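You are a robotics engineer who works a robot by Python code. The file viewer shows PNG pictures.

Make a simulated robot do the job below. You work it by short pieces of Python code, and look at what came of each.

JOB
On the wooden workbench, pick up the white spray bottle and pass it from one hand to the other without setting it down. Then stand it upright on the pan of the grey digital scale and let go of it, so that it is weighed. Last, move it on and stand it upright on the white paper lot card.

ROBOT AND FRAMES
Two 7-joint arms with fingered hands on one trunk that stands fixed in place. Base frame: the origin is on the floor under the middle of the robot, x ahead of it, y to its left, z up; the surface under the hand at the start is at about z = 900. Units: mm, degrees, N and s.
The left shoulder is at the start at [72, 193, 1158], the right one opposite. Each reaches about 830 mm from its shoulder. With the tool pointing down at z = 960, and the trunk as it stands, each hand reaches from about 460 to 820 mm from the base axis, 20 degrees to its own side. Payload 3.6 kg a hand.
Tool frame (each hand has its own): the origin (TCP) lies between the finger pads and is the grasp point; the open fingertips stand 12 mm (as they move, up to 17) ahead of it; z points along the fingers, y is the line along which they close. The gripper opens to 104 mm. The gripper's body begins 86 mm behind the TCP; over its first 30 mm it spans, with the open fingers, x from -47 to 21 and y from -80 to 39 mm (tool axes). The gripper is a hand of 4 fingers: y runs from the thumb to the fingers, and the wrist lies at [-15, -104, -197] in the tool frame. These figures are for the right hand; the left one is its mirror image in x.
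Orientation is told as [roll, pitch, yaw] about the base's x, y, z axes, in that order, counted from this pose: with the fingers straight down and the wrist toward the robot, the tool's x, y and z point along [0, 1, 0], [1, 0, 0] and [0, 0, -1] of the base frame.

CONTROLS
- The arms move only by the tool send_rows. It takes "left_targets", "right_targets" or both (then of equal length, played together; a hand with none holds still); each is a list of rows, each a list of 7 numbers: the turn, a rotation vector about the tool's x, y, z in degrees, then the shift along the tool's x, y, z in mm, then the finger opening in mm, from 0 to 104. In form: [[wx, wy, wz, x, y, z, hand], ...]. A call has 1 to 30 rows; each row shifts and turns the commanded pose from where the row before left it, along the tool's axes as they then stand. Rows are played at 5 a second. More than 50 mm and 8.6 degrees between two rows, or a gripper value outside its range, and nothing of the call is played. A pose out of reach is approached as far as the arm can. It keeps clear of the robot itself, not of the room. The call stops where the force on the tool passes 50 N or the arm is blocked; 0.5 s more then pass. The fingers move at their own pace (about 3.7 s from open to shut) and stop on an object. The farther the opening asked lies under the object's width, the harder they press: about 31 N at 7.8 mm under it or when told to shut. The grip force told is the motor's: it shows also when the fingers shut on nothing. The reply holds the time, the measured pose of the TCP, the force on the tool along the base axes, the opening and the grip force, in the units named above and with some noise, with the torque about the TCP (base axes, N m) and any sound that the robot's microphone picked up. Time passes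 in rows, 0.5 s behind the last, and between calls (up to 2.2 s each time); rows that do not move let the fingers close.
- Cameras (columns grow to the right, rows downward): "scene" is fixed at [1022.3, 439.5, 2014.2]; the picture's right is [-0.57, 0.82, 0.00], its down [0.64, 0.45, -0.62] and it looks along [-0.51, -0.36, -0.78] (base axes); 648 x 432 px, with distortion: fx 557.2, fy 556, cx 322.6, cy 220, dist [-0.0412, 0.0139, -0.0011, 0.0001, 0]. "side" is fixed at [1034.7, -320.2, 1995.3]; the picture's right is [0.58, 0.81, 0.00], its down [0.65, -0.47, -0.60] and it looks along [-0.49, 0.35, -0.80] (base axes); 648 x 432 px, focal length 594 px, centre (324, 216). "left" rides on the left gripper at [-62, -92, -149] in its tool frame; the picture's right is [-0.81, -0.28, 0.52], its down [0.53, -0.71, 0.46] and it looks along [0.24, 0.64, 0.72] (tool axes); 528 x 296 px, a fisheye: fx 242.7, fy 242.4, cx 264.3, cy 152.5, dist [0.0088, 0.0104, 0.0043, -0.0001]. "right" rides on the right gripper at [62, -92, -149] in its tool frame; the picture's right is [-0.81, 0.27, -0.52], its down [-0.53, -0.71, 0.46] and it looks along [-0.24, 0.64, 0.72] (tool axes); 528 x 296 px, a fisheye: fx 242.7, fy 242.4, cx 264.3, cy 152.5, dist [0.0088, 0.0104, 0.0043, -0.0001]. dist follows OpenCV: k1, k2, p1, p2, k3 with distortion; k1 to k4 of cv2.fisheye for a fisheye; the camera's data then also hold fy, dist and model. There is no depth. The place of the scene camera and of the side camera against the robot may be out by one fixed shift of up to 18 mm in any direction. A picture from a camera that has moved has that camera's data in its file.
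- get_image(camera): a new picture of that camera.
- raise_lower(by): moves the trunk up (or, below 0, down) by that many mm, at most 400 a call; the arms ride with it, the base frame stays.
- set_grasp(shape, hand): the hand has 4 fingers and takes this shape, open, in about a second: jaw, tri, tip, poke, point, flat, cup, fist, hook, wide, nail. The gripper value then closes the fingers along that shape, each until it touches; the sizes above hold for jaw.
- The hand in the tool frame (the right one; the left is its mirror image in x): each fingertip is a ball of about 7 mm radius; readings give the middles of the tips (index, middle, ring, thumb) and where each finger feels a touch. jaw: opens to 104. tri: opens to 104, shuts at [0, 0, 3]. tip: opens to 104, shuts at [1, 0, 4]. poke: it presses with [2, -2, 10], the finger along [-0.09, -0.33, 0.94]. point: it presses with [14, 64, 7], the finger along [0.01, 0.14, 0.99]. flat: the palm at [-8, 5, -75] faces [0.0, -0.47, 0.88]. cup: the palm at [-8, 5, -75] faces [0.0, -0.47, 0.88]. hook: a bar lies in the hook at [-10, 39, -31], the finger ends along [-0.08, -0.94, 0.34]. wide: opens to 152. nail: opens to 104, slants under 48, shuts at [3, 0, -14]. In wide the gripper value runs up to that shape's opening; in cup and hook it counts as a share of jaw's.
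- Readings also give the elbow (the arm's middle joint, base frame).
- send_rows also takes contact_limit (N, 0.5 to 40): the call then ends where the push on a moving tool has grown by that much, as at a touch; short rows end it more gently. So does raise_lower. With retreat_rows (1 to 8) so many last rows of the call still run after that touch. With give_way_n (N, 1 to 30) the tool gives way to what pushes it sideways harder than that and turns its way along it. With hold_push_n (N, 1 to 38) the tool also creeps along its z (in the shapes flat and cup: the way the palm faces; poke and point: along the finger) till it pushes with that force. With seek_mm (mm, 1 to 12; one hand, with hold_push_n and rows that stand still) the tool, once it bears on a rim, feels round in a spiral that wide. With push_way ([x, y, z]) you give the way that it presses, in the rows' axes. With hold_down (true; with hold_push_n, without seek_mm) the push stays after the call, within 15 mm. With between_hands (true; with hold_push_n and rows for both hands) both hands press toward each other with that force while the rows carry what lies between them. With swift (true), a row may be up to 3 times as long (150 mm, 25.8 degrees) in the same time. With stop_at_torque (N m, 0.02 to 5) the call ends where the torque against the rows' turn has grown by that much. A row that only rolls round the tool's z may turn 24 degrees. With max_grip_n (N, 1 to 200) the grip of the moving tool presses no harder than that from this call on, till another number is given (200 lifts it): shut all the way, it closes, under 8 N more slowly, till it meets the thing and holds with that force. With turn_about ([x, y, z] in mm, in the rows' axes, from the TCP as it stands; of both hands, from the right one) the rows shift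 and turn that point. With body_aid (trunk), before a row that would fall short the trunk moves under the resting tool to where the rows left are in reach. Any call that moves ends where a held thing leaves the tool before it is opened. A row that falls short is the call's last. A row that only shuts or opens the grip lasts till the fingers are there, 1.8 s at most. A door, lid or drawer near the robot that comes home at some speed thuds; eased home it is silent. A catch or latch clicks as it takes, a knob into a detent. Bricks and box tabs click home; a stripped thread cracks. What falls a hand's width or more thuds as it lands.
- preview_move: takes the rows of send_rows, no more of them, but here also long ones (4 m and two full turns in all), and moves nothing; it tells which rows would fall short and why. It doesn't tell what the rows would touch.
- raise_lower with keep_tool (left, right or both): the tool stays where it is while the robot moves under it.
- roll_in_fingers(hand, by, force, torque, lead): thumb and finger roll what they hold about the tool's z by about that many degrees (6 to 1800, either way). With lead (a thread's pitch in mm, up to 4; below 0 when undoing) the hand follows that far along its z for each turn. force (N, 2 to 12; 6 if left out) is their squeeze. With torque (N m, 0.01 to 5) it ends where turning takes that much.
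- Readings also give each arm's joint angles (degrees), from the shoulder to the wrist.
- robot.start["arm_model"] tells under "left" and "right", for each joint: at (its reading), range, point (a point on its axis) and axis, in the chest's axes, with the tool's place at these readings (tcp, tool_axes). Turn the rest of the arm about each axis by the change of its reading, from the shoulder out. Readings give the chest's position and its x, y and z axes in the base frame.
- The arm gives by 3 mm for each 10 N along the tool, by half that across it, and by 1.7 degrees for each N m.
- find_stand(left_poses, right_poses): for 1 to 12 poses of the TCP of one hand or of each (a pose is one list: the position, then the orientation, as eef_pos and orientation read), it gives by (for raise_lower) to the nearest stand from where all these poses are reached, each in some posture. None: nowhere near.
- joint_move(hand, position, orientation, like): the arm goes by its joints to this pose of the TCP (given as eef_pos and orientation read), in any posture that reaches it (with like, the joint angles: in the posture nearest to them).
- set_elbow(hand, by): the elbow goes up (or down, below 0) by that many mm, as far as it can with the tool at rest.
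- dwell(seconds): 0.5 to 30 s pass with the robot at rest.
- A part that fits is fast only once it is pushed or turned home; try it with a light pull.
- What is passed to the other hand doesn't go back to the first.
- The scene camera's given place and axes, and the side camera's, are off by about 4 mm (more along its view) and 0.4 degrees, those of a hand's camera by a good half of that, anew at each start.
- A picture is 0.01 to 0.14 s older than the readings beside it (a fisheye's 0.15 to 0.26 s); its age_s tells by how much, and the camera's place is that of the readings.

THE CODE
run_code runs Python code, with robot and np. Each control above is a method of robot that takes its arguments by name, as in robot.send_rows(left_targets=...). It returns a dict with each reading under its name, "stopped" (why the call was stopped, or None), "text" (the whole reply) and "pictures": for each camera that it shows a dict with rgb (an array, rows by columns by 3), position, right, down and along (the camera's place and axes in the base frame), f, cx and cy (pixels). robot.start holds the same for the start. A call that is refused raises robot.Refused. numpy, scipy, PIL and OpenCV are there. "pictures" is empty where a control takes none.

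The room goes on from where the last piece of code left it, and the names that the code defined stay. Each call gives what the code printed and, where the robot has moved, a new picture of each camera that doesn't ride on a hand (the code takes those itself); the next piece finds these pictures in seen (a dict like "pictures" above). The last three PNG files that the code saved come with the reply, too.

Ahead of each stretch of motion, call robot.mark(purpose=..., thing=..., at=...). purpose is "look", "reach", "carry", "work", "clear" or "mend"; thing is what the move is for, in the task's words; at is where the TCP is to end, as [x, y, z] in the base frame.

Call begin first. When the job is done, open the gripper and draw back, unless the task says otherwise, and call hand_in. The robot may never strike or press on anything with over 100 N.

Request:
begin()

```text
The code runs in /workdir/runs/start0.
t: 0.0
left_eef_pos: [482.4, 308.6, 1228.1]
left_orientation: [0.0, 0.0, 0.0]
left_wrist_force: [0.0, 0.0, 0.3]
left_wrist_torque: [0.01, 0.0, 0.0]
left_width: 103.7
left_grasp_force: 0.1
left_shape: jaw
left_fingertips: [[-5.4, 57.9, 3.0], [11.1, 58.2, 4.1], [27.7, 59.8, 0.0], [-0.3, -58.8, 1.8]]
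left_joint angles: [121.8, 56.5, -37.4, 101.0, 75.1, -115.2, 32.6]
left_elbow: [259.5, 443.9, 1190.0]
right_eef_pos: [426.4, -163.6, 1263.9]
right_orientation: [0.1, 0.1, 0.0]
right_wrist_force: [0.1, -0.3, -0.3]
right_wrist_torque: [0.0, -0.05, -0.02]
right_width: 103.7
right_grasp_force: 0.1
right_shape: jaw
right_fingertips: [[6.0, 57.9, 3.2], [-11.5, 59.2, 4.0], [-27.8, 59.0, -0.3], [0.4, -59.3, 1.8]]
right_joint angles: [14.2, 134.9, 58.0, 109.8, -66.2, 79.1, -125.1]
right_elbow: [148.9, -397.2, 1386.4]
trunk travel left (down, up): [-391.0, 145.0]
chest position: [55.6, -0.2, 1166.3]
chest axes: [[0.8752, -0.0002, -0.4838], [0.0002, 1.0, 0.0], [0.4838, -0.0001, 0.8752]]
at 0 s; pictures: scene, side
```

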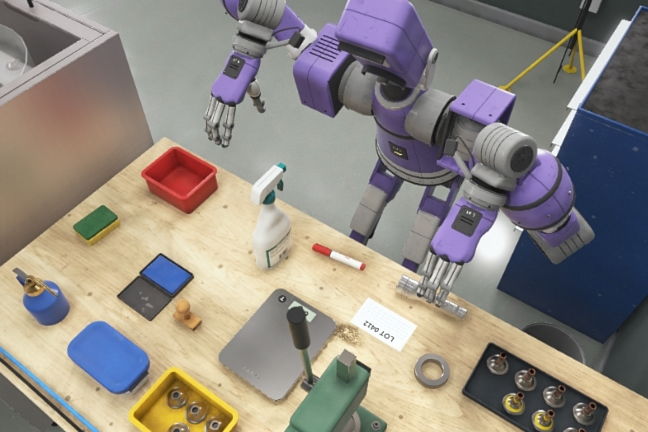

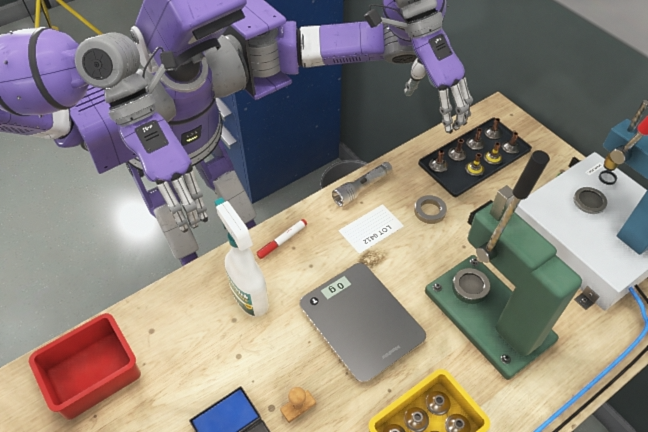

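```python
import json, cv2
from PIL import Image
print(robot.start.keys())
print(json.dumps(robot.start['arm_model'],default=lambda o:o.tolist()))
P={}
for c in ['scene','side','left','right']:
    r=robot.get_image(camera=c)
    p=r['pictures'][c]; P[c]=p
    print(c,{k:v for k,v in p.items() if k!='rgb'})
def save(p,name,box=None,s=2):
    im=Image.fromarray(np.asarray(p['rgb']).astype(np.uint8))
    if box: im=im.crop(box)
    im=im.resize((im.width*s,im.height*s),Image.LANCZOS); im.save(name)
save(P['left'],'left.png');save(P['right'],'right.png')
print(dir(robot))
```

```text
dict_keys(['stopped', 'text', 't', 'left_eef_pos', 'left_orientation', 'left_wrist_force', 'left_wrist_torque', 'left_width', 'left_grasp_force', 'left_shape', 'left_fingertips', 'left_joint angles', 'left_elbow', 'right_eef_pos', 'right_orientation', 'right_wrist_force', 'right_wrist_torque', 'right_width', 'right_grasp_force', 'right_shape', 'right_fingertips', 'right_joint angles', 'right_elbow', 'trunk travel left (down, up)', 'chest position', 'chest axes', 'pictures', 'arm_model'])
{"left": {"at": [121.77, 56.46, -37.42, 100.98, 75.08, -115.17, 32.64], "range": [[-66.0, 170.0], [-23.0, 147.0], [-147.0, 147.0], [2.0, 144.0], [-164.0, 164.0], [-115.0, 115.0], [-172.0, 172.0]], "point": [[20.0, 124.6, 0.0], [20.0, 192.6, 0.0], [64.0, 270.6, 27.2], [166.9, 442.9, 118.2], [173.3, 419.8, 211.9], [158.2, 324.2, 382.1], [208.4, 324.2, 359.7]], "axis": [[0.0, -1.0, 0.0], [-0.5266, 0.0, 0.8501], [-0.4698, -0.8335, -0.291], [0.8827, -0.4388, -0.168], [0.0773, 0.4884, -0.8692], [-0.2206, -0.8418, -0.4926], [-0.9129, 0.0003, 0.4082]], "slides": [false, false, false, false, false, false, false], "tcp": [344.9, 309.1, 259.9], "tool_axes": [[0.0005, 1.0, 0.0003], [0.8754, -0.0005, 0.4834], [0.4834, 0.0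, -0.8754]]}, "right": {"at": [14.23, 134.93, 57.98, 109.76, -66.16, 79.08, -125.13], "range": [[-66.0, 170.0], [-23.0, 147.0], [-147.0, 147.0], [2.0, 144.0], [-164.0, 164.0], [-115.0, 115.0], [-172.0, 172.0]], "point": [[20.0, -124.6, 0.0], [20.0, -192.6, 0.0], [3.7, -258.9, 64.1], [-23.5, -396.0, 234.4], [12.5, -335.6, 300.6], [91.6, -178.3, 386.5], [141.8, -178.3, 364.1]], "axis": [[0.0, -1.0, 0.0], [-0.9693, 0.0, -0.2459], [-0.1736, -0.7079, 0.6846], [-0.9141, 0.3745, 0.1554], [0.4035, 0.8029, 0.4387], [-0.3334, 0.5755, -0.7467], [0.9131, -0.0002, -0.4078]], "slides": [false, false, false, false, false, false, false], "tcp": [278.4, -163.3, 264.4], "tool_axes": [[0.0002, 1.0, 0.0001], [0.8752, -0.0002, 0.4838], [0.4838, 0.0, -0.8752]]}}
scene {'position': array([1022.3,  439.5, 2014.2]), 'right': array([-0.5716,  0.8205,  0.    ]), 'down': array([ 0.6421,  0.4473, -0.6226]), 'along': array([-0.5108, -0.3558, -0.7826]), 'f': 557.2, 'cx': 322.6, 'cy': 220.0, 'fy': 556.0, 'dist': array([-0.0412,  0.0139, -0.0011,  0.0001,  0.    ]), 'model': 'radial', 'age_s': 0.039}
side {'position': array([1034.7, -320.2, 1995.3]), 'right': array([0.5819, 0.8132, 0.    ]), 'down': array([ 0.6503, -0.4654, -0.6004]), 'along': array([-0.4883,  0.3494, -0.7997]), 'f': 593.5, 'cx': 324.0, 'cy': 216.0, 'age_s': 0.047}
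left {'position': array([ 390.4,  247.9, 1378.6]), 'right': array([-0.276 , -0.8103, -0.517 ]), 'down': array([-0.7139,  0.5329, -0.4544]), 'along': array([ 0.6436,  0.2437, -0.7255]), 'f': 242.7, 'cx': 264.3, 'cy': 152.5, 'fy': 242.4, 'dist': array([ 0.0088,  0.0104,  0.0043, -0.0001]), 'model': 'fisheye', 'age_s': 0.236}
right {'position': array([ 335.8, -101.4, 1412.9]), 'right': array([ 0.2747, -0.8097,  0.5186]), 'down': array([-0.7129, -0.5334, -0.4553]), 'along': array([ 0.6452, -0.2447, -0.7238]), 'f': 242.7, 'cx': 264.3, 'cy': 152.5, 'fy': 242.4, 'dist': array([ 0.0088,  0.0104,  0.0043, -0.0001]), 'model': 'fisheye', 'age_s': 0.23}
['Refused', '__class__', '__delattr__', '__dict__', '__dir__', '__doc__', '__eq__', '__firstlineno__', '__format__', '__ge__', '__getattr__', '__getattribute__', '__getstate__', '__gt__', '__hash__', '__init__', '__init_subclass__', '__le__', '__lt__', '__module__', '__ne__', '__new__', '__reduce__', '__reduce_ex__', '__repr__', '__setattr__', '__sizeof__', '__static_attributes__', '__str__', '__subclasshook__', '__weakref__', '_answer', '_n', 'start']
at 0 s; pictures: left.png, right.png
```

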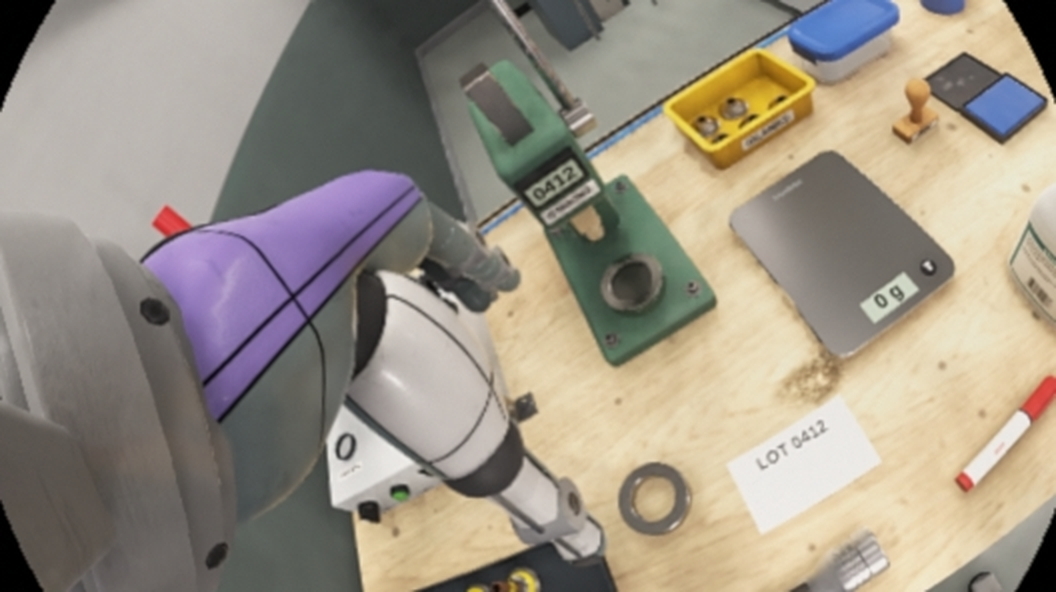

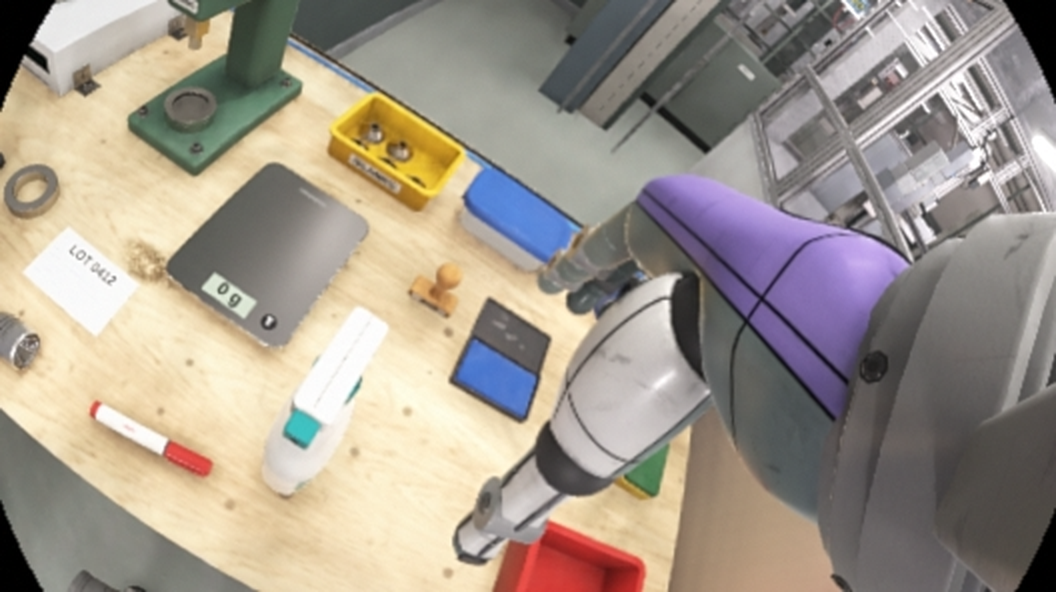

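```python
from PIL import ImageDraw
def avg(c,n=6):
    ps=[robot.get_image(camera=c)['pictures'][c] for _ in range(n)]
    p=dict(ps[-1]); p['rgb']=np.mean([np.asarray(q['rgb'],float) for q in ps],0).round().astype(np.uint8)
    for k in ['position','right','down','along']:
        p[k]=np.mean([q[k] for q in ps],0)
    return p
P={c:avg(c) for c in ['scene','side','left','right']}
def crop(p,box,s=6,step=10,pts=None):
    im=Image.fromarray(np.asarray(p['rgb']).astype(np.uint8)).crop(box)
    im=im.resize((im.width*s,im.height*s),Image.BICUBIC)
    d=ImageDraw.Draw(im)
    for x in range((box[0]+step-1)//step*step,box[2],step):
        X=(x-box[0]+.5)*s; d.line([(X,0),(X,8)],fill=(255,0,0)); d.text((X+2,8),str(x),fill=(255,0,0))
        for y in range((box[1]+step-1)//step*step,box[3],step):
            Y=(y-box[1]+.5)*s; d.ellipse([X-1,Y-1,X+1,Y+1],fill=(255,0,0))
    for y in range((box[1]+step-1)//step*step,box[3],step):
        Y=(y-box[1]+.5)*s; d.line([(0,Y),(8,Y)],fill=(255,0,0)); d.text((10,Y-5),str(y),fill=(255,0,0))
    if pts is not None:
        for u,v in pts:
            X=(u-box[0]+.5)*s;Y=(v-box[1]+.5)*s; d.ellipse([X-1.5,Y-1.5,X+1.5,Y+1.5],fill=(0,0,255))
    return im
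crop(P['scene'],(225,150,325,280),8).save('a.png')
crop(P['side'],(195,190,295,325),8).save('b.png')
crop(P['right'],(110,140,220,260),8).save('c.png')
```

```text
at 0 s; pictures: a.png, b.png, c.png
```

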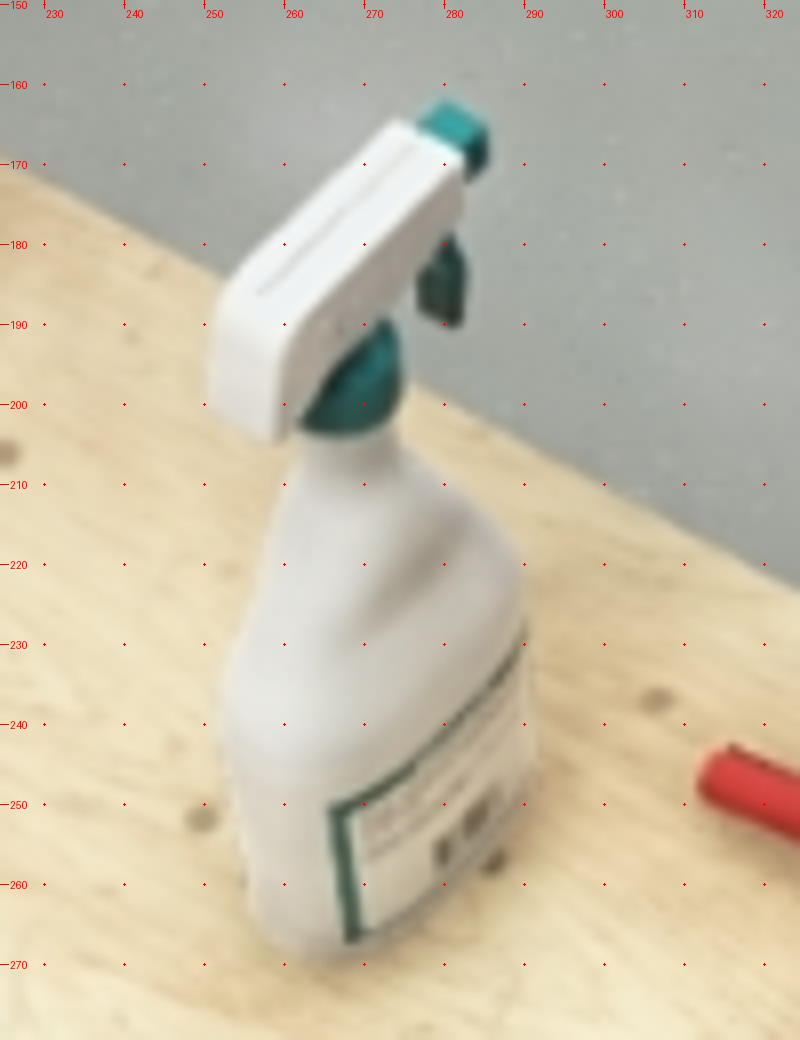

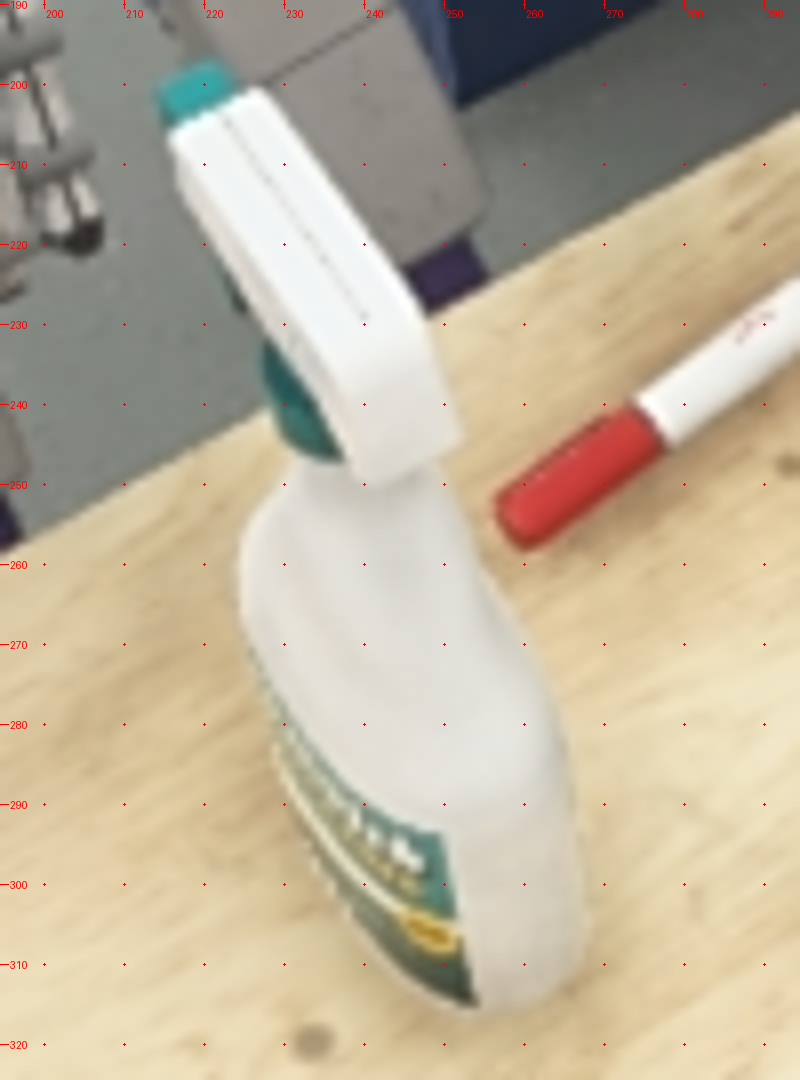

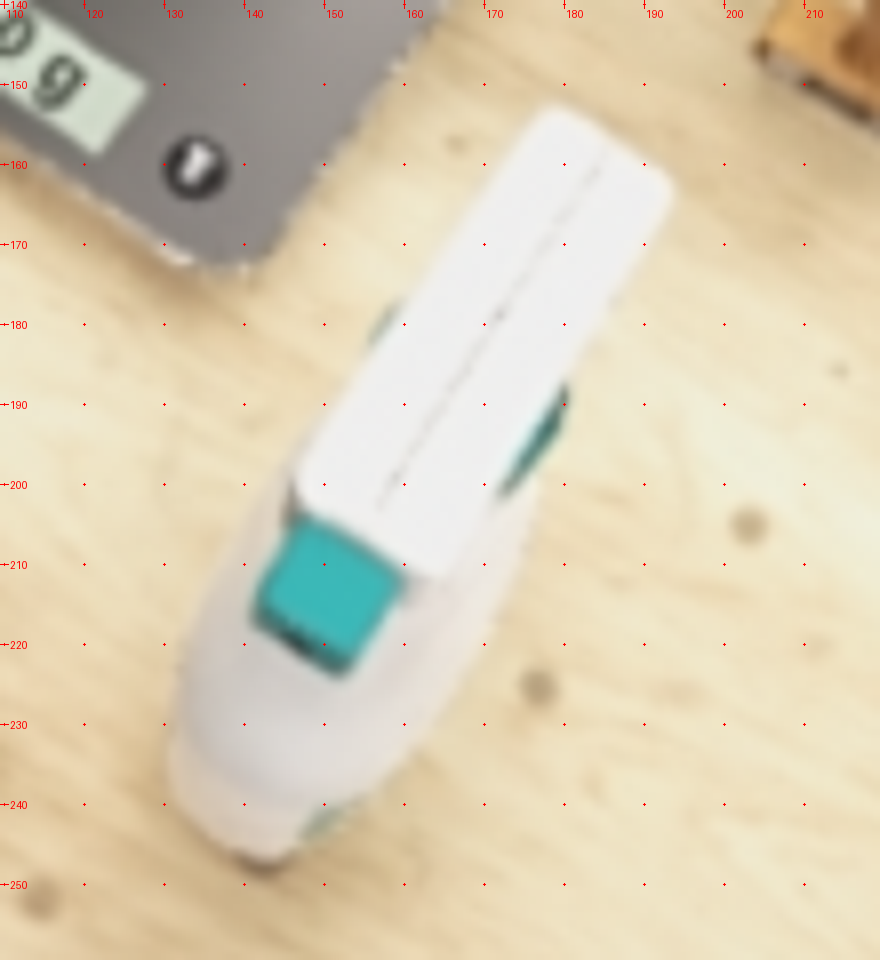

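```python
def Kof(p): return np.array([[p['f'],0,p['cx']],[0,p.get('fy',p['f']),p['cy']],[0,0,1.]])
def Rof(p):
    R=np.array([p['right'],p['down'],p['along']],float); u,_,v=np.linalg.svd(R); return u@v
def ray(p,uv):
    uv=np.array(uv,float).reshape(1,1,2); m=p.get('model')
    if m=='fisheye': xy=cv2.fisheye.undistortPoints(uv,Kof(p),np.array(p['dist'],float))
    else: xy=cv2.undistortPoints(uv,Kof(p),np.array(p.get('dist',np.zeros(5)),float))
    d=Rof(p).T@np.array([*xy.ravel(),1]); return d/np.linalg.norm(d)
def proj(p,X):
    X=np.atleast_2d(np.array(X,float)); C=(X-p['position'])@Rof(p).T
    if p.get('model')=='fisheye':
        r=np.hypot(C[:,0],C[:,1]); th=np.arctan2(r,C[:,2]); k=p['dist']
        td=th*(1+k[0]*th**2+k[1]*th**4+k[2]*th**6+k[3]*th**8); s=td/np.maximum(r,1e-9)
        return np.c_[p['f']*C[:,0]*s+p['cx'],p['fy']*C[:,1]*s+p['cy']]
    return cv2.projectPoints(C.reshape(-1,1,3),np.zeros(3),np.zeros(3),Kof(p),np.array(p.get('dist',np.zeros(5)),float))[0].reshape(-1,2)
def onz(p,uv,z):
    d=ray(p,uv); return p['position']+d*(z-p['position'][2])/d[2]
def tri(obs):
    A=np.zeros((3,3));b=np.zeros(3)
    for p,uv in obs:
        d=ray(p,uv);M=np.eye(3)-np.outer(d,d);A+=M;b+=M@p['position']
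    X=np.linalg.solve(A,b)
    return X,[round(float(np.linalg.norm(np.cross(X-p['position'],ray(p,uv)))),1) for p,uv in obs]
np.set_printoptions(precision=1,suppress=True)
crop(P['scene'],(210,270,430,410),6).save('a.png')
crop(P['side'],(290,195,440,390),6).save('b.png')
a=crop(P['right'],(0,70,195,185),6); b=crop(P['left'],(350,65,528,275),6)
a.save('c.png')
```

```text
at 0 s; pictures: a.png, b.png, c.png
```

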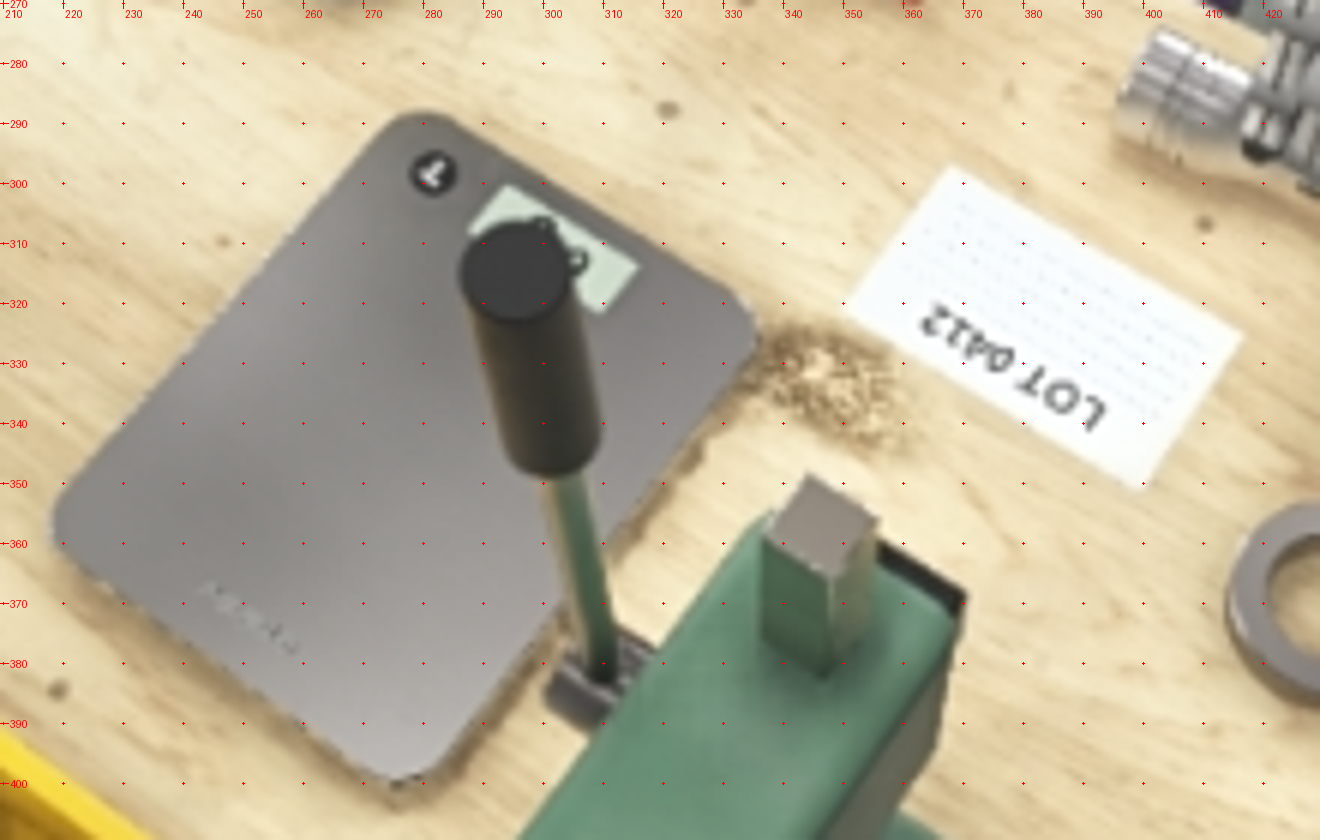

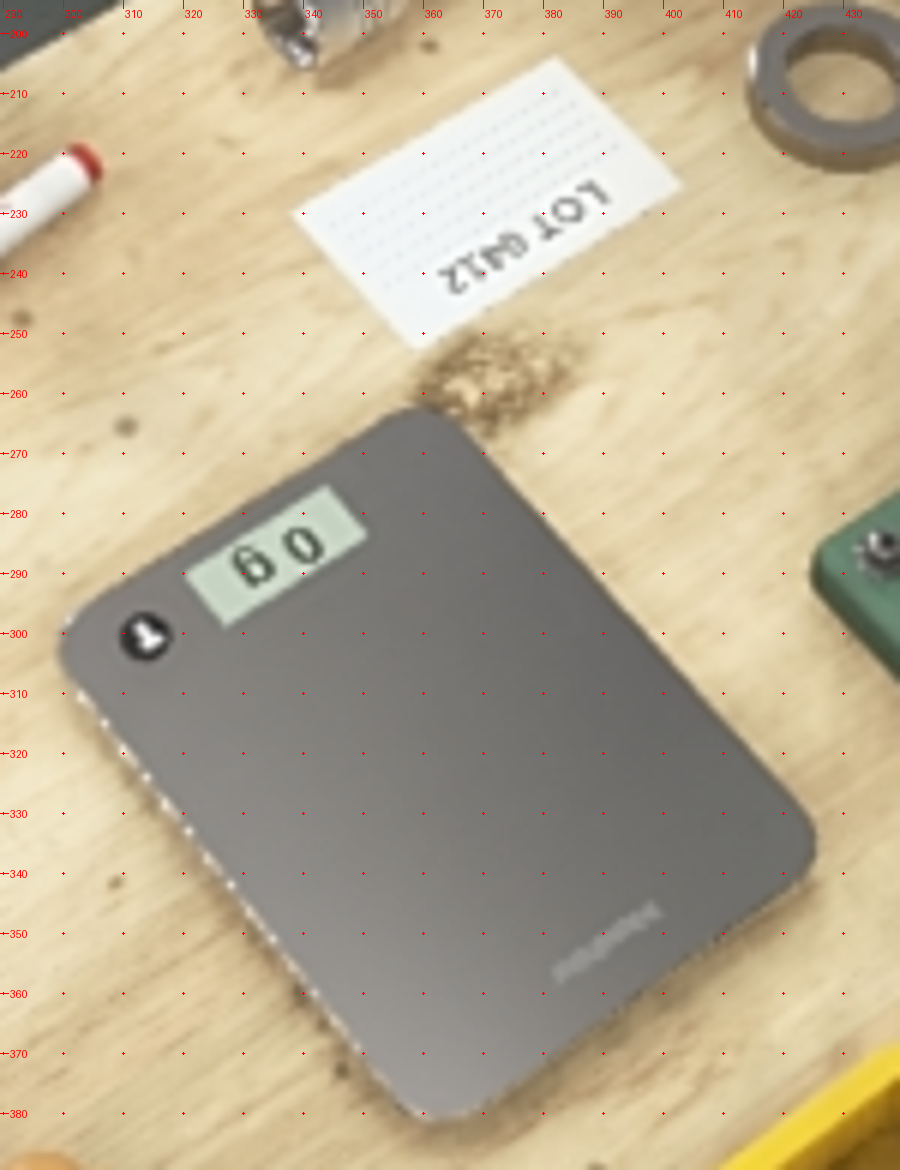

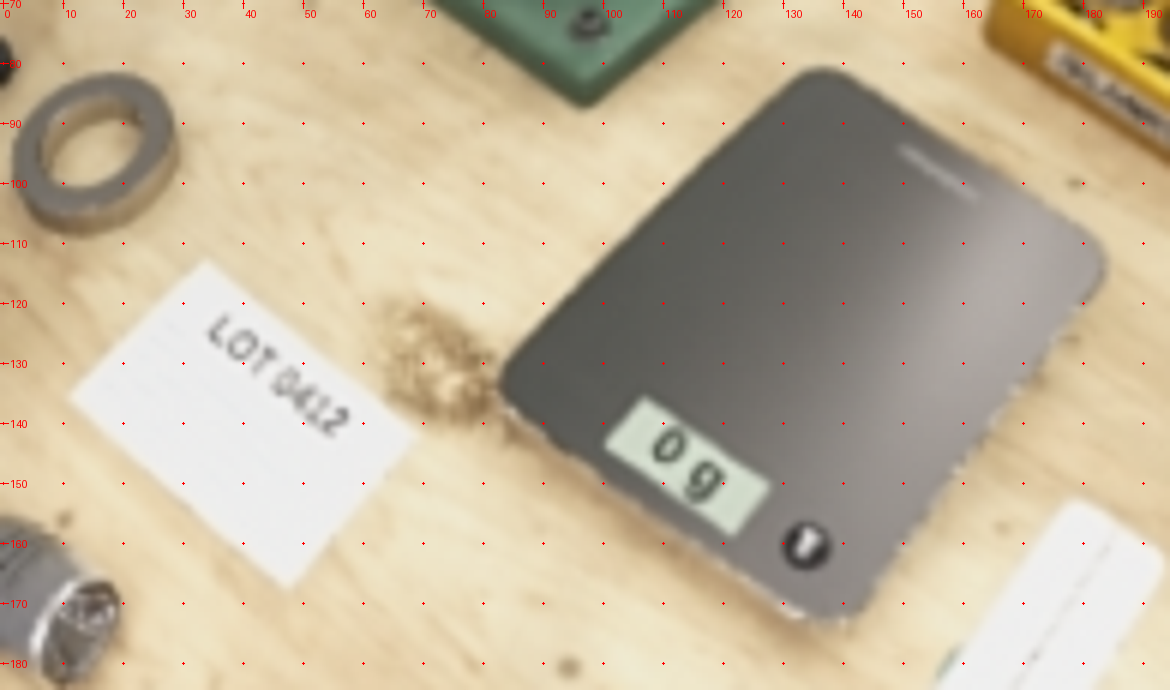

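```python
b.save('d.png')
```

```text
at 0 s; pictures: d.png
```

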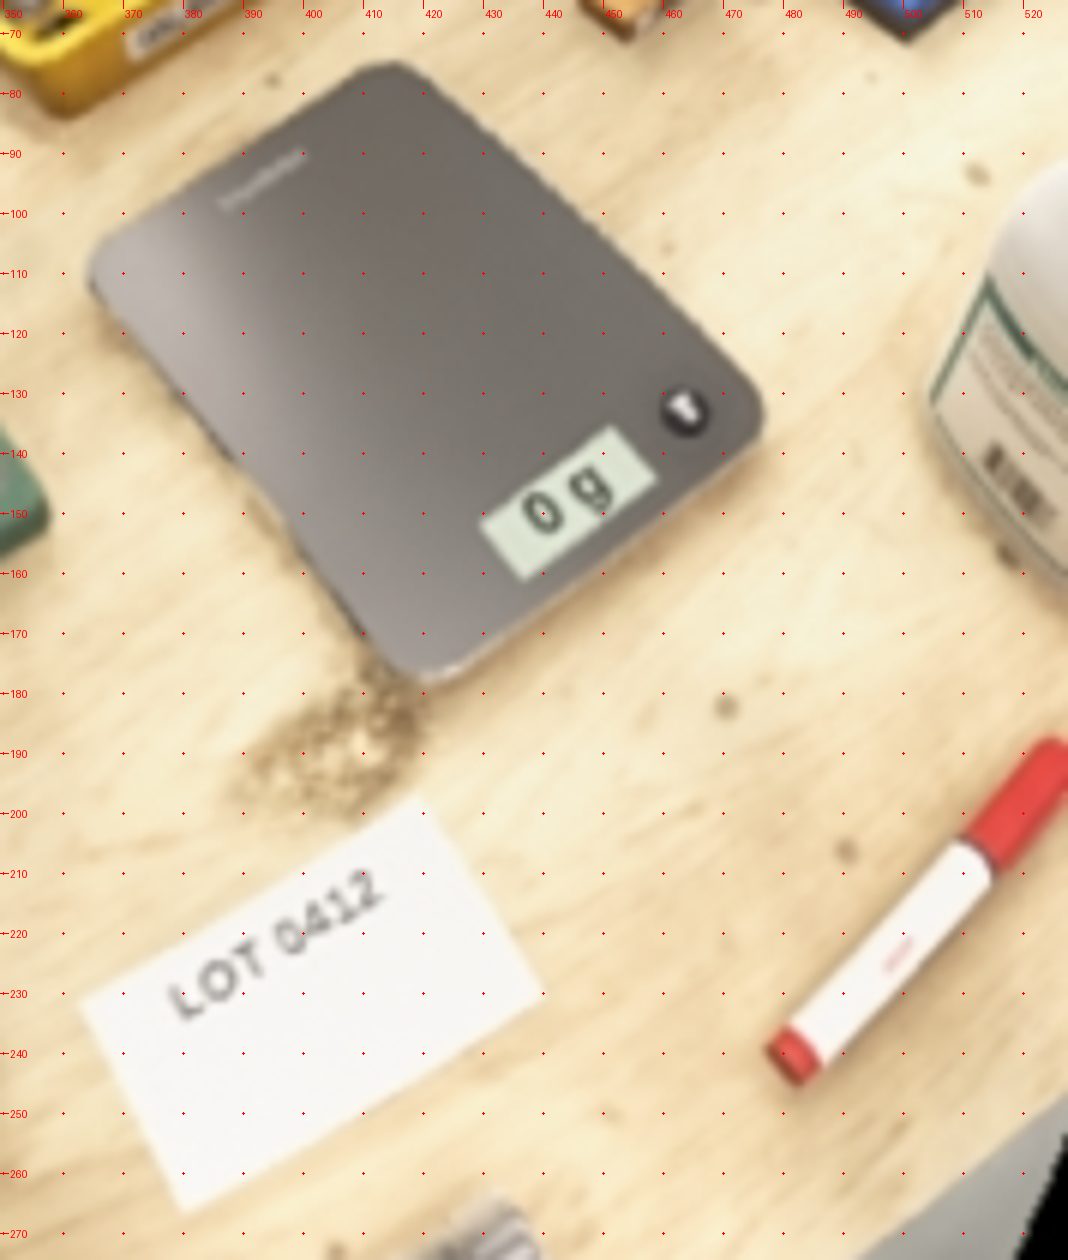

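```python
from scipy.optimize import least_squares
from scipy.spatial.transform import Rotation as Rot, Slerp
OB={
'cNR':dict(scene=(367.8,296.5),side=(337.7,229.7),right=(47.6,168.2),left=(440.5,230)),
'cNL':dict(scene=(416.8,325.2),side=(382.2,203.3),right=(10.5,135.7),left=(380.2,267)),
'cFL':dict(scene=(399.5,351.7),side=(403.5,225.3),right=(33.8,112.5),left=(362.3,231.5)),
'cFR':dict(scene=(349.8,321.3),side=(358.7,253),right=(69.2,142),left=(419,196.7)),
'T':dict(scene=(281.6,298.2),side=(313.6,300.4),right=(133.8,160.4),left=(463.6,133.2)),
'dNR':dict(scene=(293.9,300),side=(320.2,290),right=(122,158.8),left=(459.2,144.2)),
'dNL':dict(scene=(316.1,313.8),side=(344.3,275.1),right=(99.9,143.5),left=(436.7,161.3)),
'dFL':dict(scene=(309.7,322),side=(350.9,283.5),right=(106.7,135.4),left=(429.1,151.7)),
'dFR':dict(side=(326.7,299),right=(128,150.5),left=(451.3,135.3)),
'k1':dict(scene=(320.8,287.6),side=(310.4,265.5),right=(94.3,180.7),left=(470.5,182.2)),
'k2':dict(scene=(410.3,306.7),side=(361,202),right=(10.2,156),left=(405.3,273)),
'k3':dict(scene=(219,384.5),right=(178.7,100),left=(394.8,77.8)),
'k4':dict(scene=(249.7,251.8),side=(233.6,319.6),right=(203,205.2),left=(512.3,93.5)),
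'k5':dict(scene=(306.5,237),right=(114.5,252)),
'k6':dict(side=(293,247.5),left=(490.5,206.2)),
'noz':dict(scene=(280.7,164.8),side=(218.8,200.5),right=(150.8,212.7)),
}
names=list(OB); cams=['scene','side','left','right']
for n in names:
    print(n,tri([(P[c],uv) for c,uv in OB[n].items()]), *( [tri([(P[c],OB[n][c]) for c in pr])[0] for pr in (('scene','side'),('left','right')) if all(c in OB[n] for c in pr)]))
def adj(p,d,sh=np.zeros(3)):
    q=dict(p); R=Rof(p); q['position']=p['position']+R.T@d[:3]+sh
    R2=Rot.from_rotvec(np.radians(d[3:])).as_matrix()@R
    q['right'],q['down'],q['along']=R2; return q
def res(x):
    D=x[:24].reshape(4,6); sh=x[24:27]; zt=x[27]; X=x[28:].reshape(-1,3)
    Q={c:adj(P[c],D[i],sh if i<2 else np.zeros(3)) for i,c in enumerate(cams)}
    r=[]
    for j,n in enumerate(names):
        for c,uv in OB[n].items(): r+=list((proj(Q[c],X[j])[0]-uv)/(0.4 if n!='noz' else .8))
        if n[0] in 'ck': r.append((X[j,2]-zt)/0.5)
    for i in range(4):
        s=1 if i<2 else .6
        r+=list(D[i,:3]/(3*s))+list(D[i,3:]/(0.3*s))
    r+=list(sh/8)
    return np.array(r)
x0=np.r_[np.zeros(27),900,np.concatenate([tri([(P[c],uv) for c,uv in OB[n].items()])[0] for n in names])]
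S=least_squares(res,x0); x=S.x
np.set_printoptions(precision=2)
D=x[:24].reshape(4,6); sh=x[24:27]; print(D,sh,x[27],S.cost,len(S.fun))
np.set_printoptions(precision=1)
for n,X in zip(names,x[28:].reshape(-1,3)): print(n,X)
def fix(c,p): i=cams.index(c); return adj(p,D[i],sh if i<2 else np.zeros(3))
Q={c:fix(c,P[c]) for c in cams}
```

```text
cNR (array([425.6, 151.2, 911.9]), [1.7, 4.6, 4.1, 1.1]) [428.8 152.2 919.2] [426.6 150.6 904. ]
cNL (array([425.5, 278.7, 911.3]), [1.9, 5.7, 4.9, 0.8]) [429.4 279.2 920.2] [426.6 279.7 902.3]
cFL (array([502.2, 278.8, 910.9]), [1.6, 5.3, 4.7, 0.7]) [505.  279.4 918.8] [504.8 280.  901.6]
cFR (array([501.4, 152.1, 911. ]), [2.0, 4.3, 3.3, 0.5]) [504.5 153.  918. ] [502.8 151.3 905.1]
T (array([547.5,   0.8, 928.1]), [3.5, 3.6, 1.8, 1.6]) [551.3   1.4 936.2] [548.5  -0.  923.6]
dNR (array([535.3,  25.1, 927.4]), [2.8, 4.2, 2.9, 1.3]) [539.1  26.4 935.4] [536.7  23.5 921.9]
dNL (array([535.3,  86.2, 927.2]), [3.0, 4.6, 2.9, 1.1]) [539.6  87.2 936.2] [536.2  84.9 922.3]
dFL (array([559.9,  86. , 927.5]), [2.7, 4.0, 2.5, 0.8]) [563.   86.9 934.5] [561.2  85.  923. ]
dFR (array([558.8,  25.6, 927.8]), [2.1, 2.7, 0.9]) [561.   24.  922.8]
k1 (array([465.7,  49.6, 909.6]), [2.5, 3.5, 2.5, 1.6]) [469.   50.2 916.4] [466.5  48.7 904. ]
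k2 (array([392.5, 243.3, 909.5]), [1.1, 4.8, 4.6, 0.9]) [395.2 244.  916.2] [393.5 244.  900.7]
k3 (array([778.2,  10.3, 905.4]), [1.6, 1.5, 0.9]) [777.9  11.2 905.3]
k4 (array([ 518.9, -147.2,  963.1]), [25.3, 14.7, 26.3, 20.9]) [ 484.4 -148.2  916.6] [ 552.8 -181.8  906.5]
k5 (array([366.8, -65. , 907.9]), [0.6, 0.6])
k6 (array([404.8,  47.7, 912.3]), [0.7, 0.7])
noz (array([ 402.4,  -95.6, 1178. ]), [3.0, 2.4, 1.5]) [ 405.9  -94.9 1181.8]
[[ 7.49 -5.19  3.12 -0.13  0.81  1.14]
 [ 2.66  6.87 -2.54 -0.48 -0.08  2.03]
 [-0.03 -4.9  -3.37 -0.54  0.14 -0.84]
 [-4.89  0.7   1.87 -0.51  1.   -1.8 ]] [-13.85   5.6   -9.28] 940.0416309476366 1961.1525349065682 151
cNR [426.4 155.  939.4]
cNL [426.3 277.4 940.7]
cFL [499.8 278.1 940.5]
cFR [499.4 156.1 939.1]
T [544.4   9.7 945.4]
dNR [532.4  33.3 945.8]
dNL [532.1  92.6 948.3]
dFL [556.1  92.6 948.5]
dFR [556.   34.1 944.8]
k1 [465.3  57.3 937.6]
k2 [395.1 243.1 940. ]
k3 [764.6  22.4 937. ]
k4 [ 516.5 -144.1  948.4]
k5 [370.2 -50.7 939.8]
k6 [407.6  53.9 937.9]
noz [ 400.6  -88.1 1181.1]
at 0 s; pictures: none, as the robot has not moved
```

```python
OB['k4']=dict(scene=(249.7,251.8),side=(233.6,319.6),right=(176.8,225.5))
OB['k7']=dict(right=(203,205.2),left=(512.3,93.5))
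names=list(OB)
x0=np.r_[np.zeros(27),900,np.concatenate([tri([(P[c],uv) for c,uv in OB[n].items()])[0] for n in names])]
S=least_squares(res,x0); x=S.x
np.set_printoptions(precision=2)
D=x[:24].reshape(4,6); sh=x[24:27]; print(D,sh,x[27],S.cost,len(S.fun))
np.set_printoptions(precision=1)
for n,X in zip(names,x[28:].reshape(-1,3)): print(n,X)
cov=np.linalg.inv(S.jac.T@S.jac); print(np.sqrt(np.diag(cov))[24:34])
Q={c:fix(c,P[c]) for c in cams}
```

```text
[[ 0.51  0.54  0.21 -0.12 -0.03 -0.11]
 [-0.32  0.52  0.26  0.15  0.06 -0.21]
 [ 0.5   0.1   1.3   0.07 -0.    0.03]
 [ 0.69 -0.28 -1.57 -0.01  0.09  0.02]] [-0.16  1.21 -7.24] 905.0386733125016 10.598378308700688 154
cNR [425.8 151.6 905.3]
cNL [425.7 279.6 905.1]
cFL [502.9 279.5 905.2]
cFR [502.2 152.2 905.2]
T [548.4   0.6 923.6]
dNR [536.2  25.  922.7]
dNL [536.2  86.2 922.5]
dFL [560.9  86.  922.9]
dFR [560.8  24.6 922.6]
k1 [466.2  49.5 904.9]
k2 [392.9 243.8 904.7]
k3 [777.6  11.9 905.1]
k4 [ 481.  -149.8  905. ]
k5 [366.  -63.5 904.9]
k6 [406.   45.2 904.9]
noz [ 402.5  -95.3 1171.1]
k7 [ 553.3 -181.6  905. ]
[5.  3.5 4.7 3.3 1.7 1.7 3.3 1.7 2.  3.4]
at 0 s; pictures: none, as the robot has not moved
```

```python
sc,sd,L,Rr=Q['scene'],Q['side'],Q['left'],Q['right']
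print('head front R',tri([(sc,(274,164.5)),(sd,(215.3,206)),(Rr,(165.5,211.5))]))
print('head front L',tri([(sc,(282.5,169.5)),(sd,(226.7,200.3)),(Rr,(146.5,200))]))
print('head back R',tri([(sc,(252,186.5)),(sd,(236.3,235)),(Rr,(193.5,163.5))]))
print('head back L',tri([(sc,(260.5,191.5)),(sd,(247.5,229)),(Rr,(177.5,153))]))
print('head backlow R',tri([(sc,(250.3,199.5)),(sd,(239.8,250.5))]))
print('head backlow L',tri([(sc,(258.7,204.7)),(sd,(252,244))]))
print('lever top',tri([(sc,(295,314.5)),(sd,(540,158))]))
for uv in [(299,300),(360,261),(426,336),(362,382)]: print('scale',onz(sd,uv,923))
for uv in [(216,356),(279,286),(338,324),(276,402)]: print('scale',onz(sc,uv,923))
for uv in [(256,262),(260,267.5),(265,269.3),(270,268.5),(280,262),(286,255.5),(291,248)]: print('base sc',onz(sc,uv,906))
for uv in [(238,305),(245,312),(254,316.5),(260,316),(265,312.5),(268,306)]: print('base sd',onz(sd,uv,906))
for uv in [(130.5,236),(134,242),(142,247),(148,245.5)]: print('base R',onz(Rr,uv,906))
for uv in [(503.5,130),(504.5,137),(510,147),(518,156),(527,164)]: print('base L',onz(L,uv,906))
crop(sd,(410,135,648,395),4).save('a.png')
crop(L,(215,0,370,190),5).save('b.png')
# top-down rectified
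def ortho(p,z,xr=(250,900),yr=(-450,600),s=1):
    xs=np.arange(xr[1],xr[0],-1/s); ys=np.arange(yr[1],yr[0],-1/s)
    G=np.stack(np.meshgrid(xs,ys,indexing='ij'),-1).reshape(-1,2)
    uv=proj(p,np.c_[G,np.full(len(G),z)]).reshape(len(xs),len(ys),2).astype(np.float32)
    return cv2.remap(np.asarray(p['rgb'],np.uint8),uv[...,0],uv[...,1],cv2.INTER_CUBIC)
o=Image.fromarray(ortho(sd,905)); d=ImageDraw.Draw(o)
for X in range(300,900,100):
    for Y in range(-400,600,100): d.text((600-Y,900-X),f'.{X},{Y}',fill=(0,0,255))
o.save('c.png')
```

```text
head front R (array([ 411. , -107. , 1172.8]), [0.3, 0.4, 0.7])
head front L (array([ 411.3,  -84.4, 1171.7]), [0.5, 0.7, 0.8])
head back R (array([ 481.3, -108. , 1167. ]), [0.8, 1.1, 0.8])
head back L (array([ 481.7,  -85.7, 1166.6]), [0.7, 0.7, 0.5])
head backlow R (array([ 490.7, -110.1, 1134.2]), [0.2, 0.2])
head backlow L (array([ 492.3,  -86.3, 1135.3]), [0.1, 0.1])
lever top (array([ 767.7,  222.7, 1402.3]), [0.7, 0.7])
scale [529.9 -22.9 923. ]
scale [528.5 134.5 923. ]
scale [739.7 132.8 923. ]
scale [739.9 -24.8 923. ]
scale [738. -28. 923.]
scale [526.2 -24.5 923. ]
scale [530.1 139.6 923. ]
scale [744.2 135.1 923. ]
base sc [ 496.5 -117.9  906. ]
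base sc [ 503.3 -100.1  906. ]
base sc [500.6 -87.2 906. ]
base sc [492.1 -78.9 906. ]
base sc [463.8 -70.8 906. ]
base sc [440.5 -70.4 906. ]
base sc [415.8 -73.9 906. ]
base sd [ 458.4 -125.9  906. ]
base sd [ 480.4 -122.5  906. ]
base sd [ 499.8 -113.   906. ]
base sd [ 505.9 -102.6  906. ]
base sd [505.2 -90.2 906. ]
base sd [496.2 -77.3 906. ]
base R [410.6 -76.2 906. ]
base R [403.7 -88.  906. ]
base R [ 403.1 -106.6  906. ]
base R [ 412.  -115.8  906. ]
base L [504.5 -87.2 906. ]
base L [491.9 -76.5 906. ]
base L [468.8 -69.7 906. ]
base L [444.3 -69.8 906. ]
base L [420.3 -73.7 906. ]
at 0 s; pictures: a.png, b.png, c.png
```

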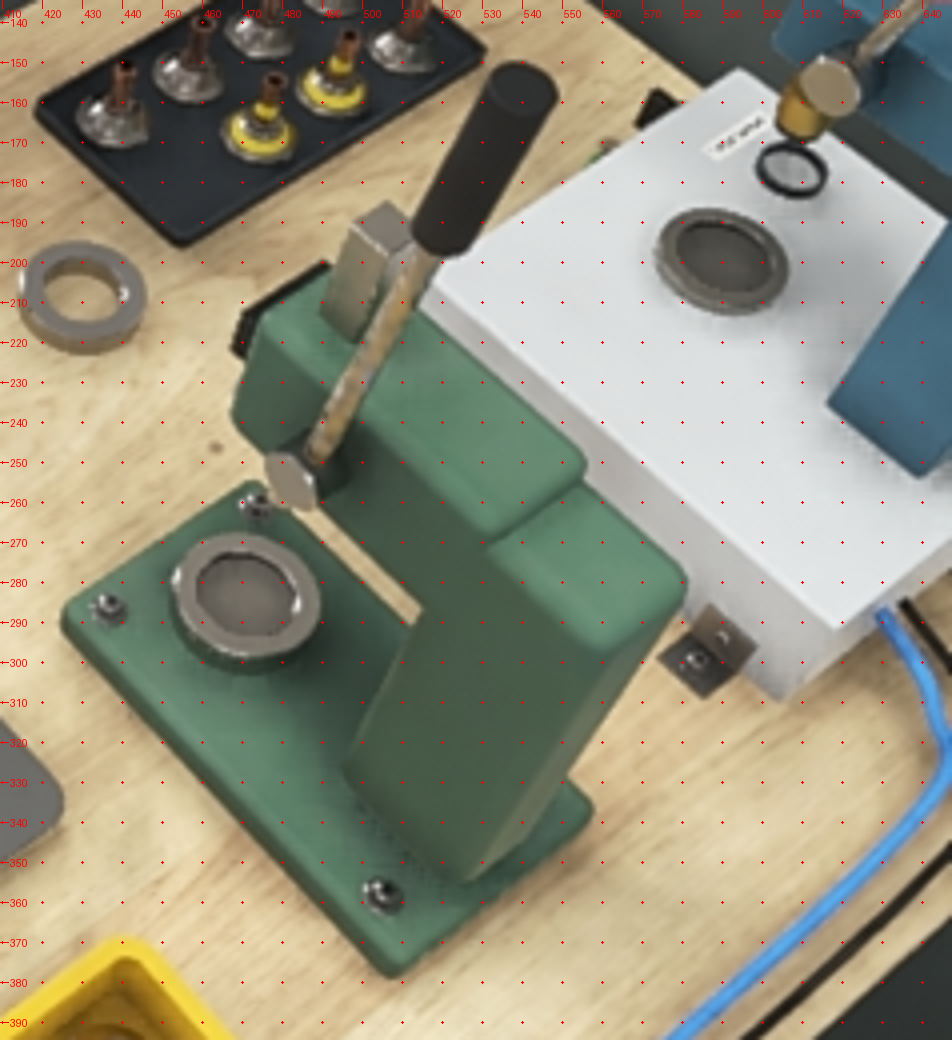

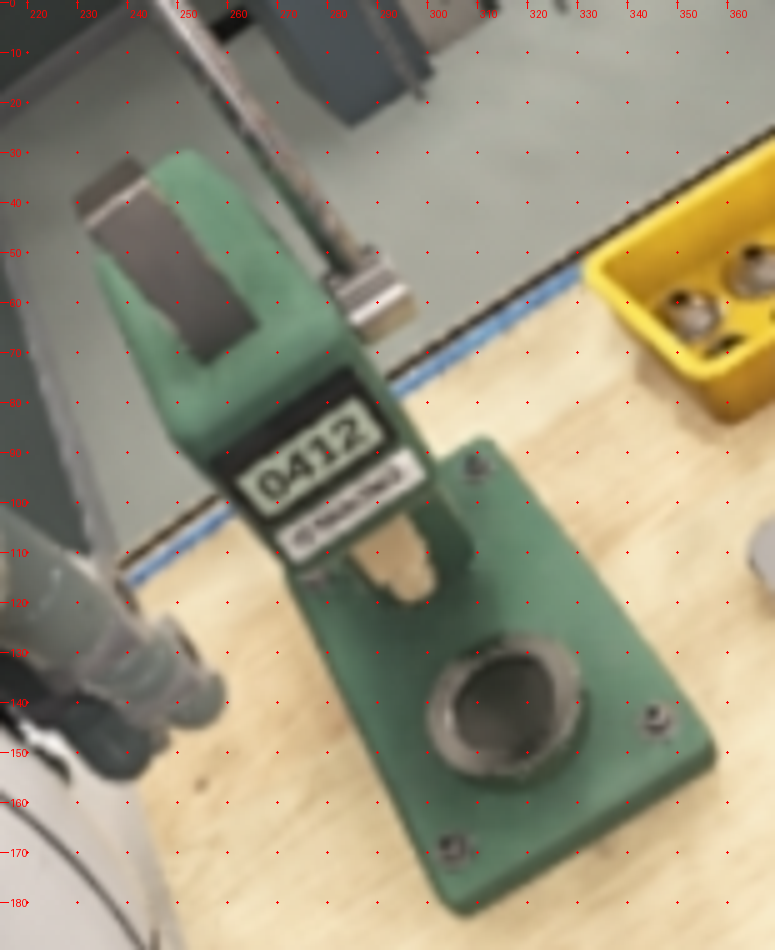

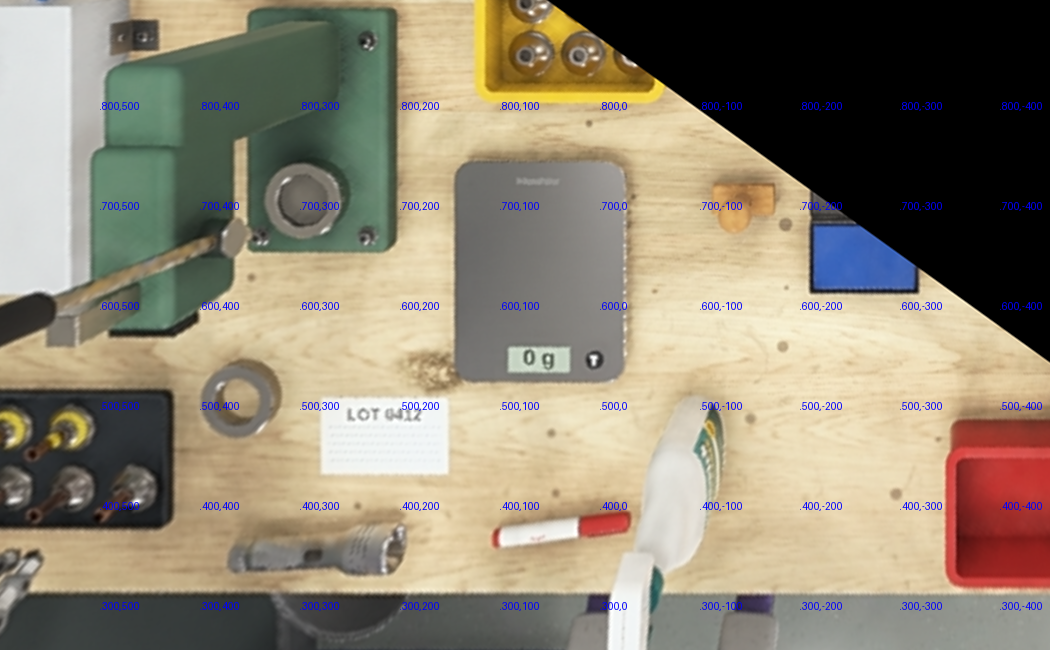

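```python
def ony(p,uv,y):
    d=ray(p,uv); return p['position']+d*(y-p['position'][1])/d[1]
for uv in [(282.5,169.5),(282.3,177),(277,184),(273,189),(267,195),(261.5,202),(271,180.5)]: print('head side',ony(sc,uv,-85.5))
for uv in [(281,179),(282,190),(277,188)]: print('trigger',ony(sc,uv,-91))
for uv,y in [((266,250.5),-79),((268,267),-79),((279,241.5),-69.5),((290.3,228),-75)]: print('label',ony(sc,uv,y))
print('label top corner',tri([(sc,(265.8,250.3)),(L,(514.3,110))]),tri([(sc,(268,267.3)),(L,(504.3,131.5))]))
print('ram top',tri([(sc,(346,356.5)),(sd,(506,191)),(L,(237,37.5))]))
print('hub',tri([(sd,(482,254.5)),(L,(292,63))]))
print('counter top R',tri([(sc,(355.5,359)),(sd,(470,212)),(L,(285,72.5))]))
print('counter top L',tri([(sc,(370.5,368)),(sd,(491,200)),(L,(256,92))]))
def ell(cx,cy,a,b,z,n=40,e=2.5):
    t=np.linspace(0,2*np.pi,n,endpoint=False);c=np.cos(t);s=np.sin(t)
    return np.c_[cx+a*np.sign(c)*abs(c)**(2/e),cy+b*np.sign(s)*abs(s)**(2/e),np.full(n,z)]
M=np.vstack([ell(453.5,-97,51,27,907),ell(453.5,-97,52,28,1000),ell(453.5,-97,52,28,1030),ell(462,-97,16,16,1120,e=2)])
ims=[crop(sc,(235,150,305,280),7,pts=proj(sc,M)),crop(sd,(205,190,280,325),7,pts=proj(sd,M)),crop(Rr,(120,140,200,260),7,pts=proj(Rr,M))]
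def cat(ims,name):
    W=sum(i.width for i in ims);H=max(i.height for i in ims);o=Image.new('RGB',(W,H));x=0
    for i in ims:o.paste(i,(x,0));x+=i.width
    o.save(name)
cat(ims,'a.png')
r=robot.preview_move(right_targets=[[0,0,-90,66,30,55,60],[0,0,0,0,0,50,60]]);print(r)
```

```text
head side [ 409.9  -85.5 1169.2]
head side [ 412.5  -85.5 1148.7]
head side [ 431.2  -85.5 1143.7]
head side [ 445.1  -85.5 1140.8]
head side [ 465.2  -85.5 1140.8]
head side [ 484.   -85.5 1136.5]
head side [ 448.4  -85.5 1169.9]
trigger [ 410.8  -91.  1137.7]
trigger [ 410.7  -91.  1102.4]
trigger [ 426.2  -91.  1123.2]
label [496.9 -79.  985. ]
label [497.9 -79.  919.4]
label [461.1 -69.5 986.6]
label [411.4 -75.  980.1]
label top corner (array([498.6, -77.9, 988.8]), [0.1, 0.1]) (array([498.1, -78.5, 917.8]), [0.7, 0.7])
ram top (array([ 713.9,  269.1, 1244.8]), [0.5, 0.4, 0.4])
hub (array([ 741.1,  223. , 1134.8]), [1.6, 1.6])
counter top R (array([ 677.4,  252.7, 1166.4]), [12.8, 5.3, 9.8])
counter top L (array([ 679.7,  294.3, 1171.1]), [1.2, 2.0, 1.5])
{'stopped': None, 'text': 'right hand would fall short: row 1, 2 (row 1: joint 2, 3, 7 at its end (1 is at the shoulder); short by 29.0 mm and 30.0 degrees; another posture of the arm reaches the last pose; with body_aid the robot looks for a place from which the rows are in reach)\nright fingertips at the last pose, as now bent (base frame): [[450.0, -39.0, 1156.0], [467.0, -38.0, 1155.0], [484.0, -38.0, 1159.0], [456.0, -156.0, 1157.0]]', 'right hand would fall short': 'row 1, 2 (row 1: joint 2, 3, 7 at its end (1 is at the shoulder); short by 29.0 mm and 30.0 degrees; another posture of the arm reaches the last pose; with body_aid the robot looks for a place from which the rows are in reach)', 'right fingertips at the last pose,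 as now bent (base frame)': [[450.0, -39.0, 1156.0], [467.0, -38.0, 1155.0], [484.0, -38.0, 1159.0], [456.0, -156.0, 1157.0]], 'pictures': {}}
at 0 s; pictures: scene, side, a.png
```

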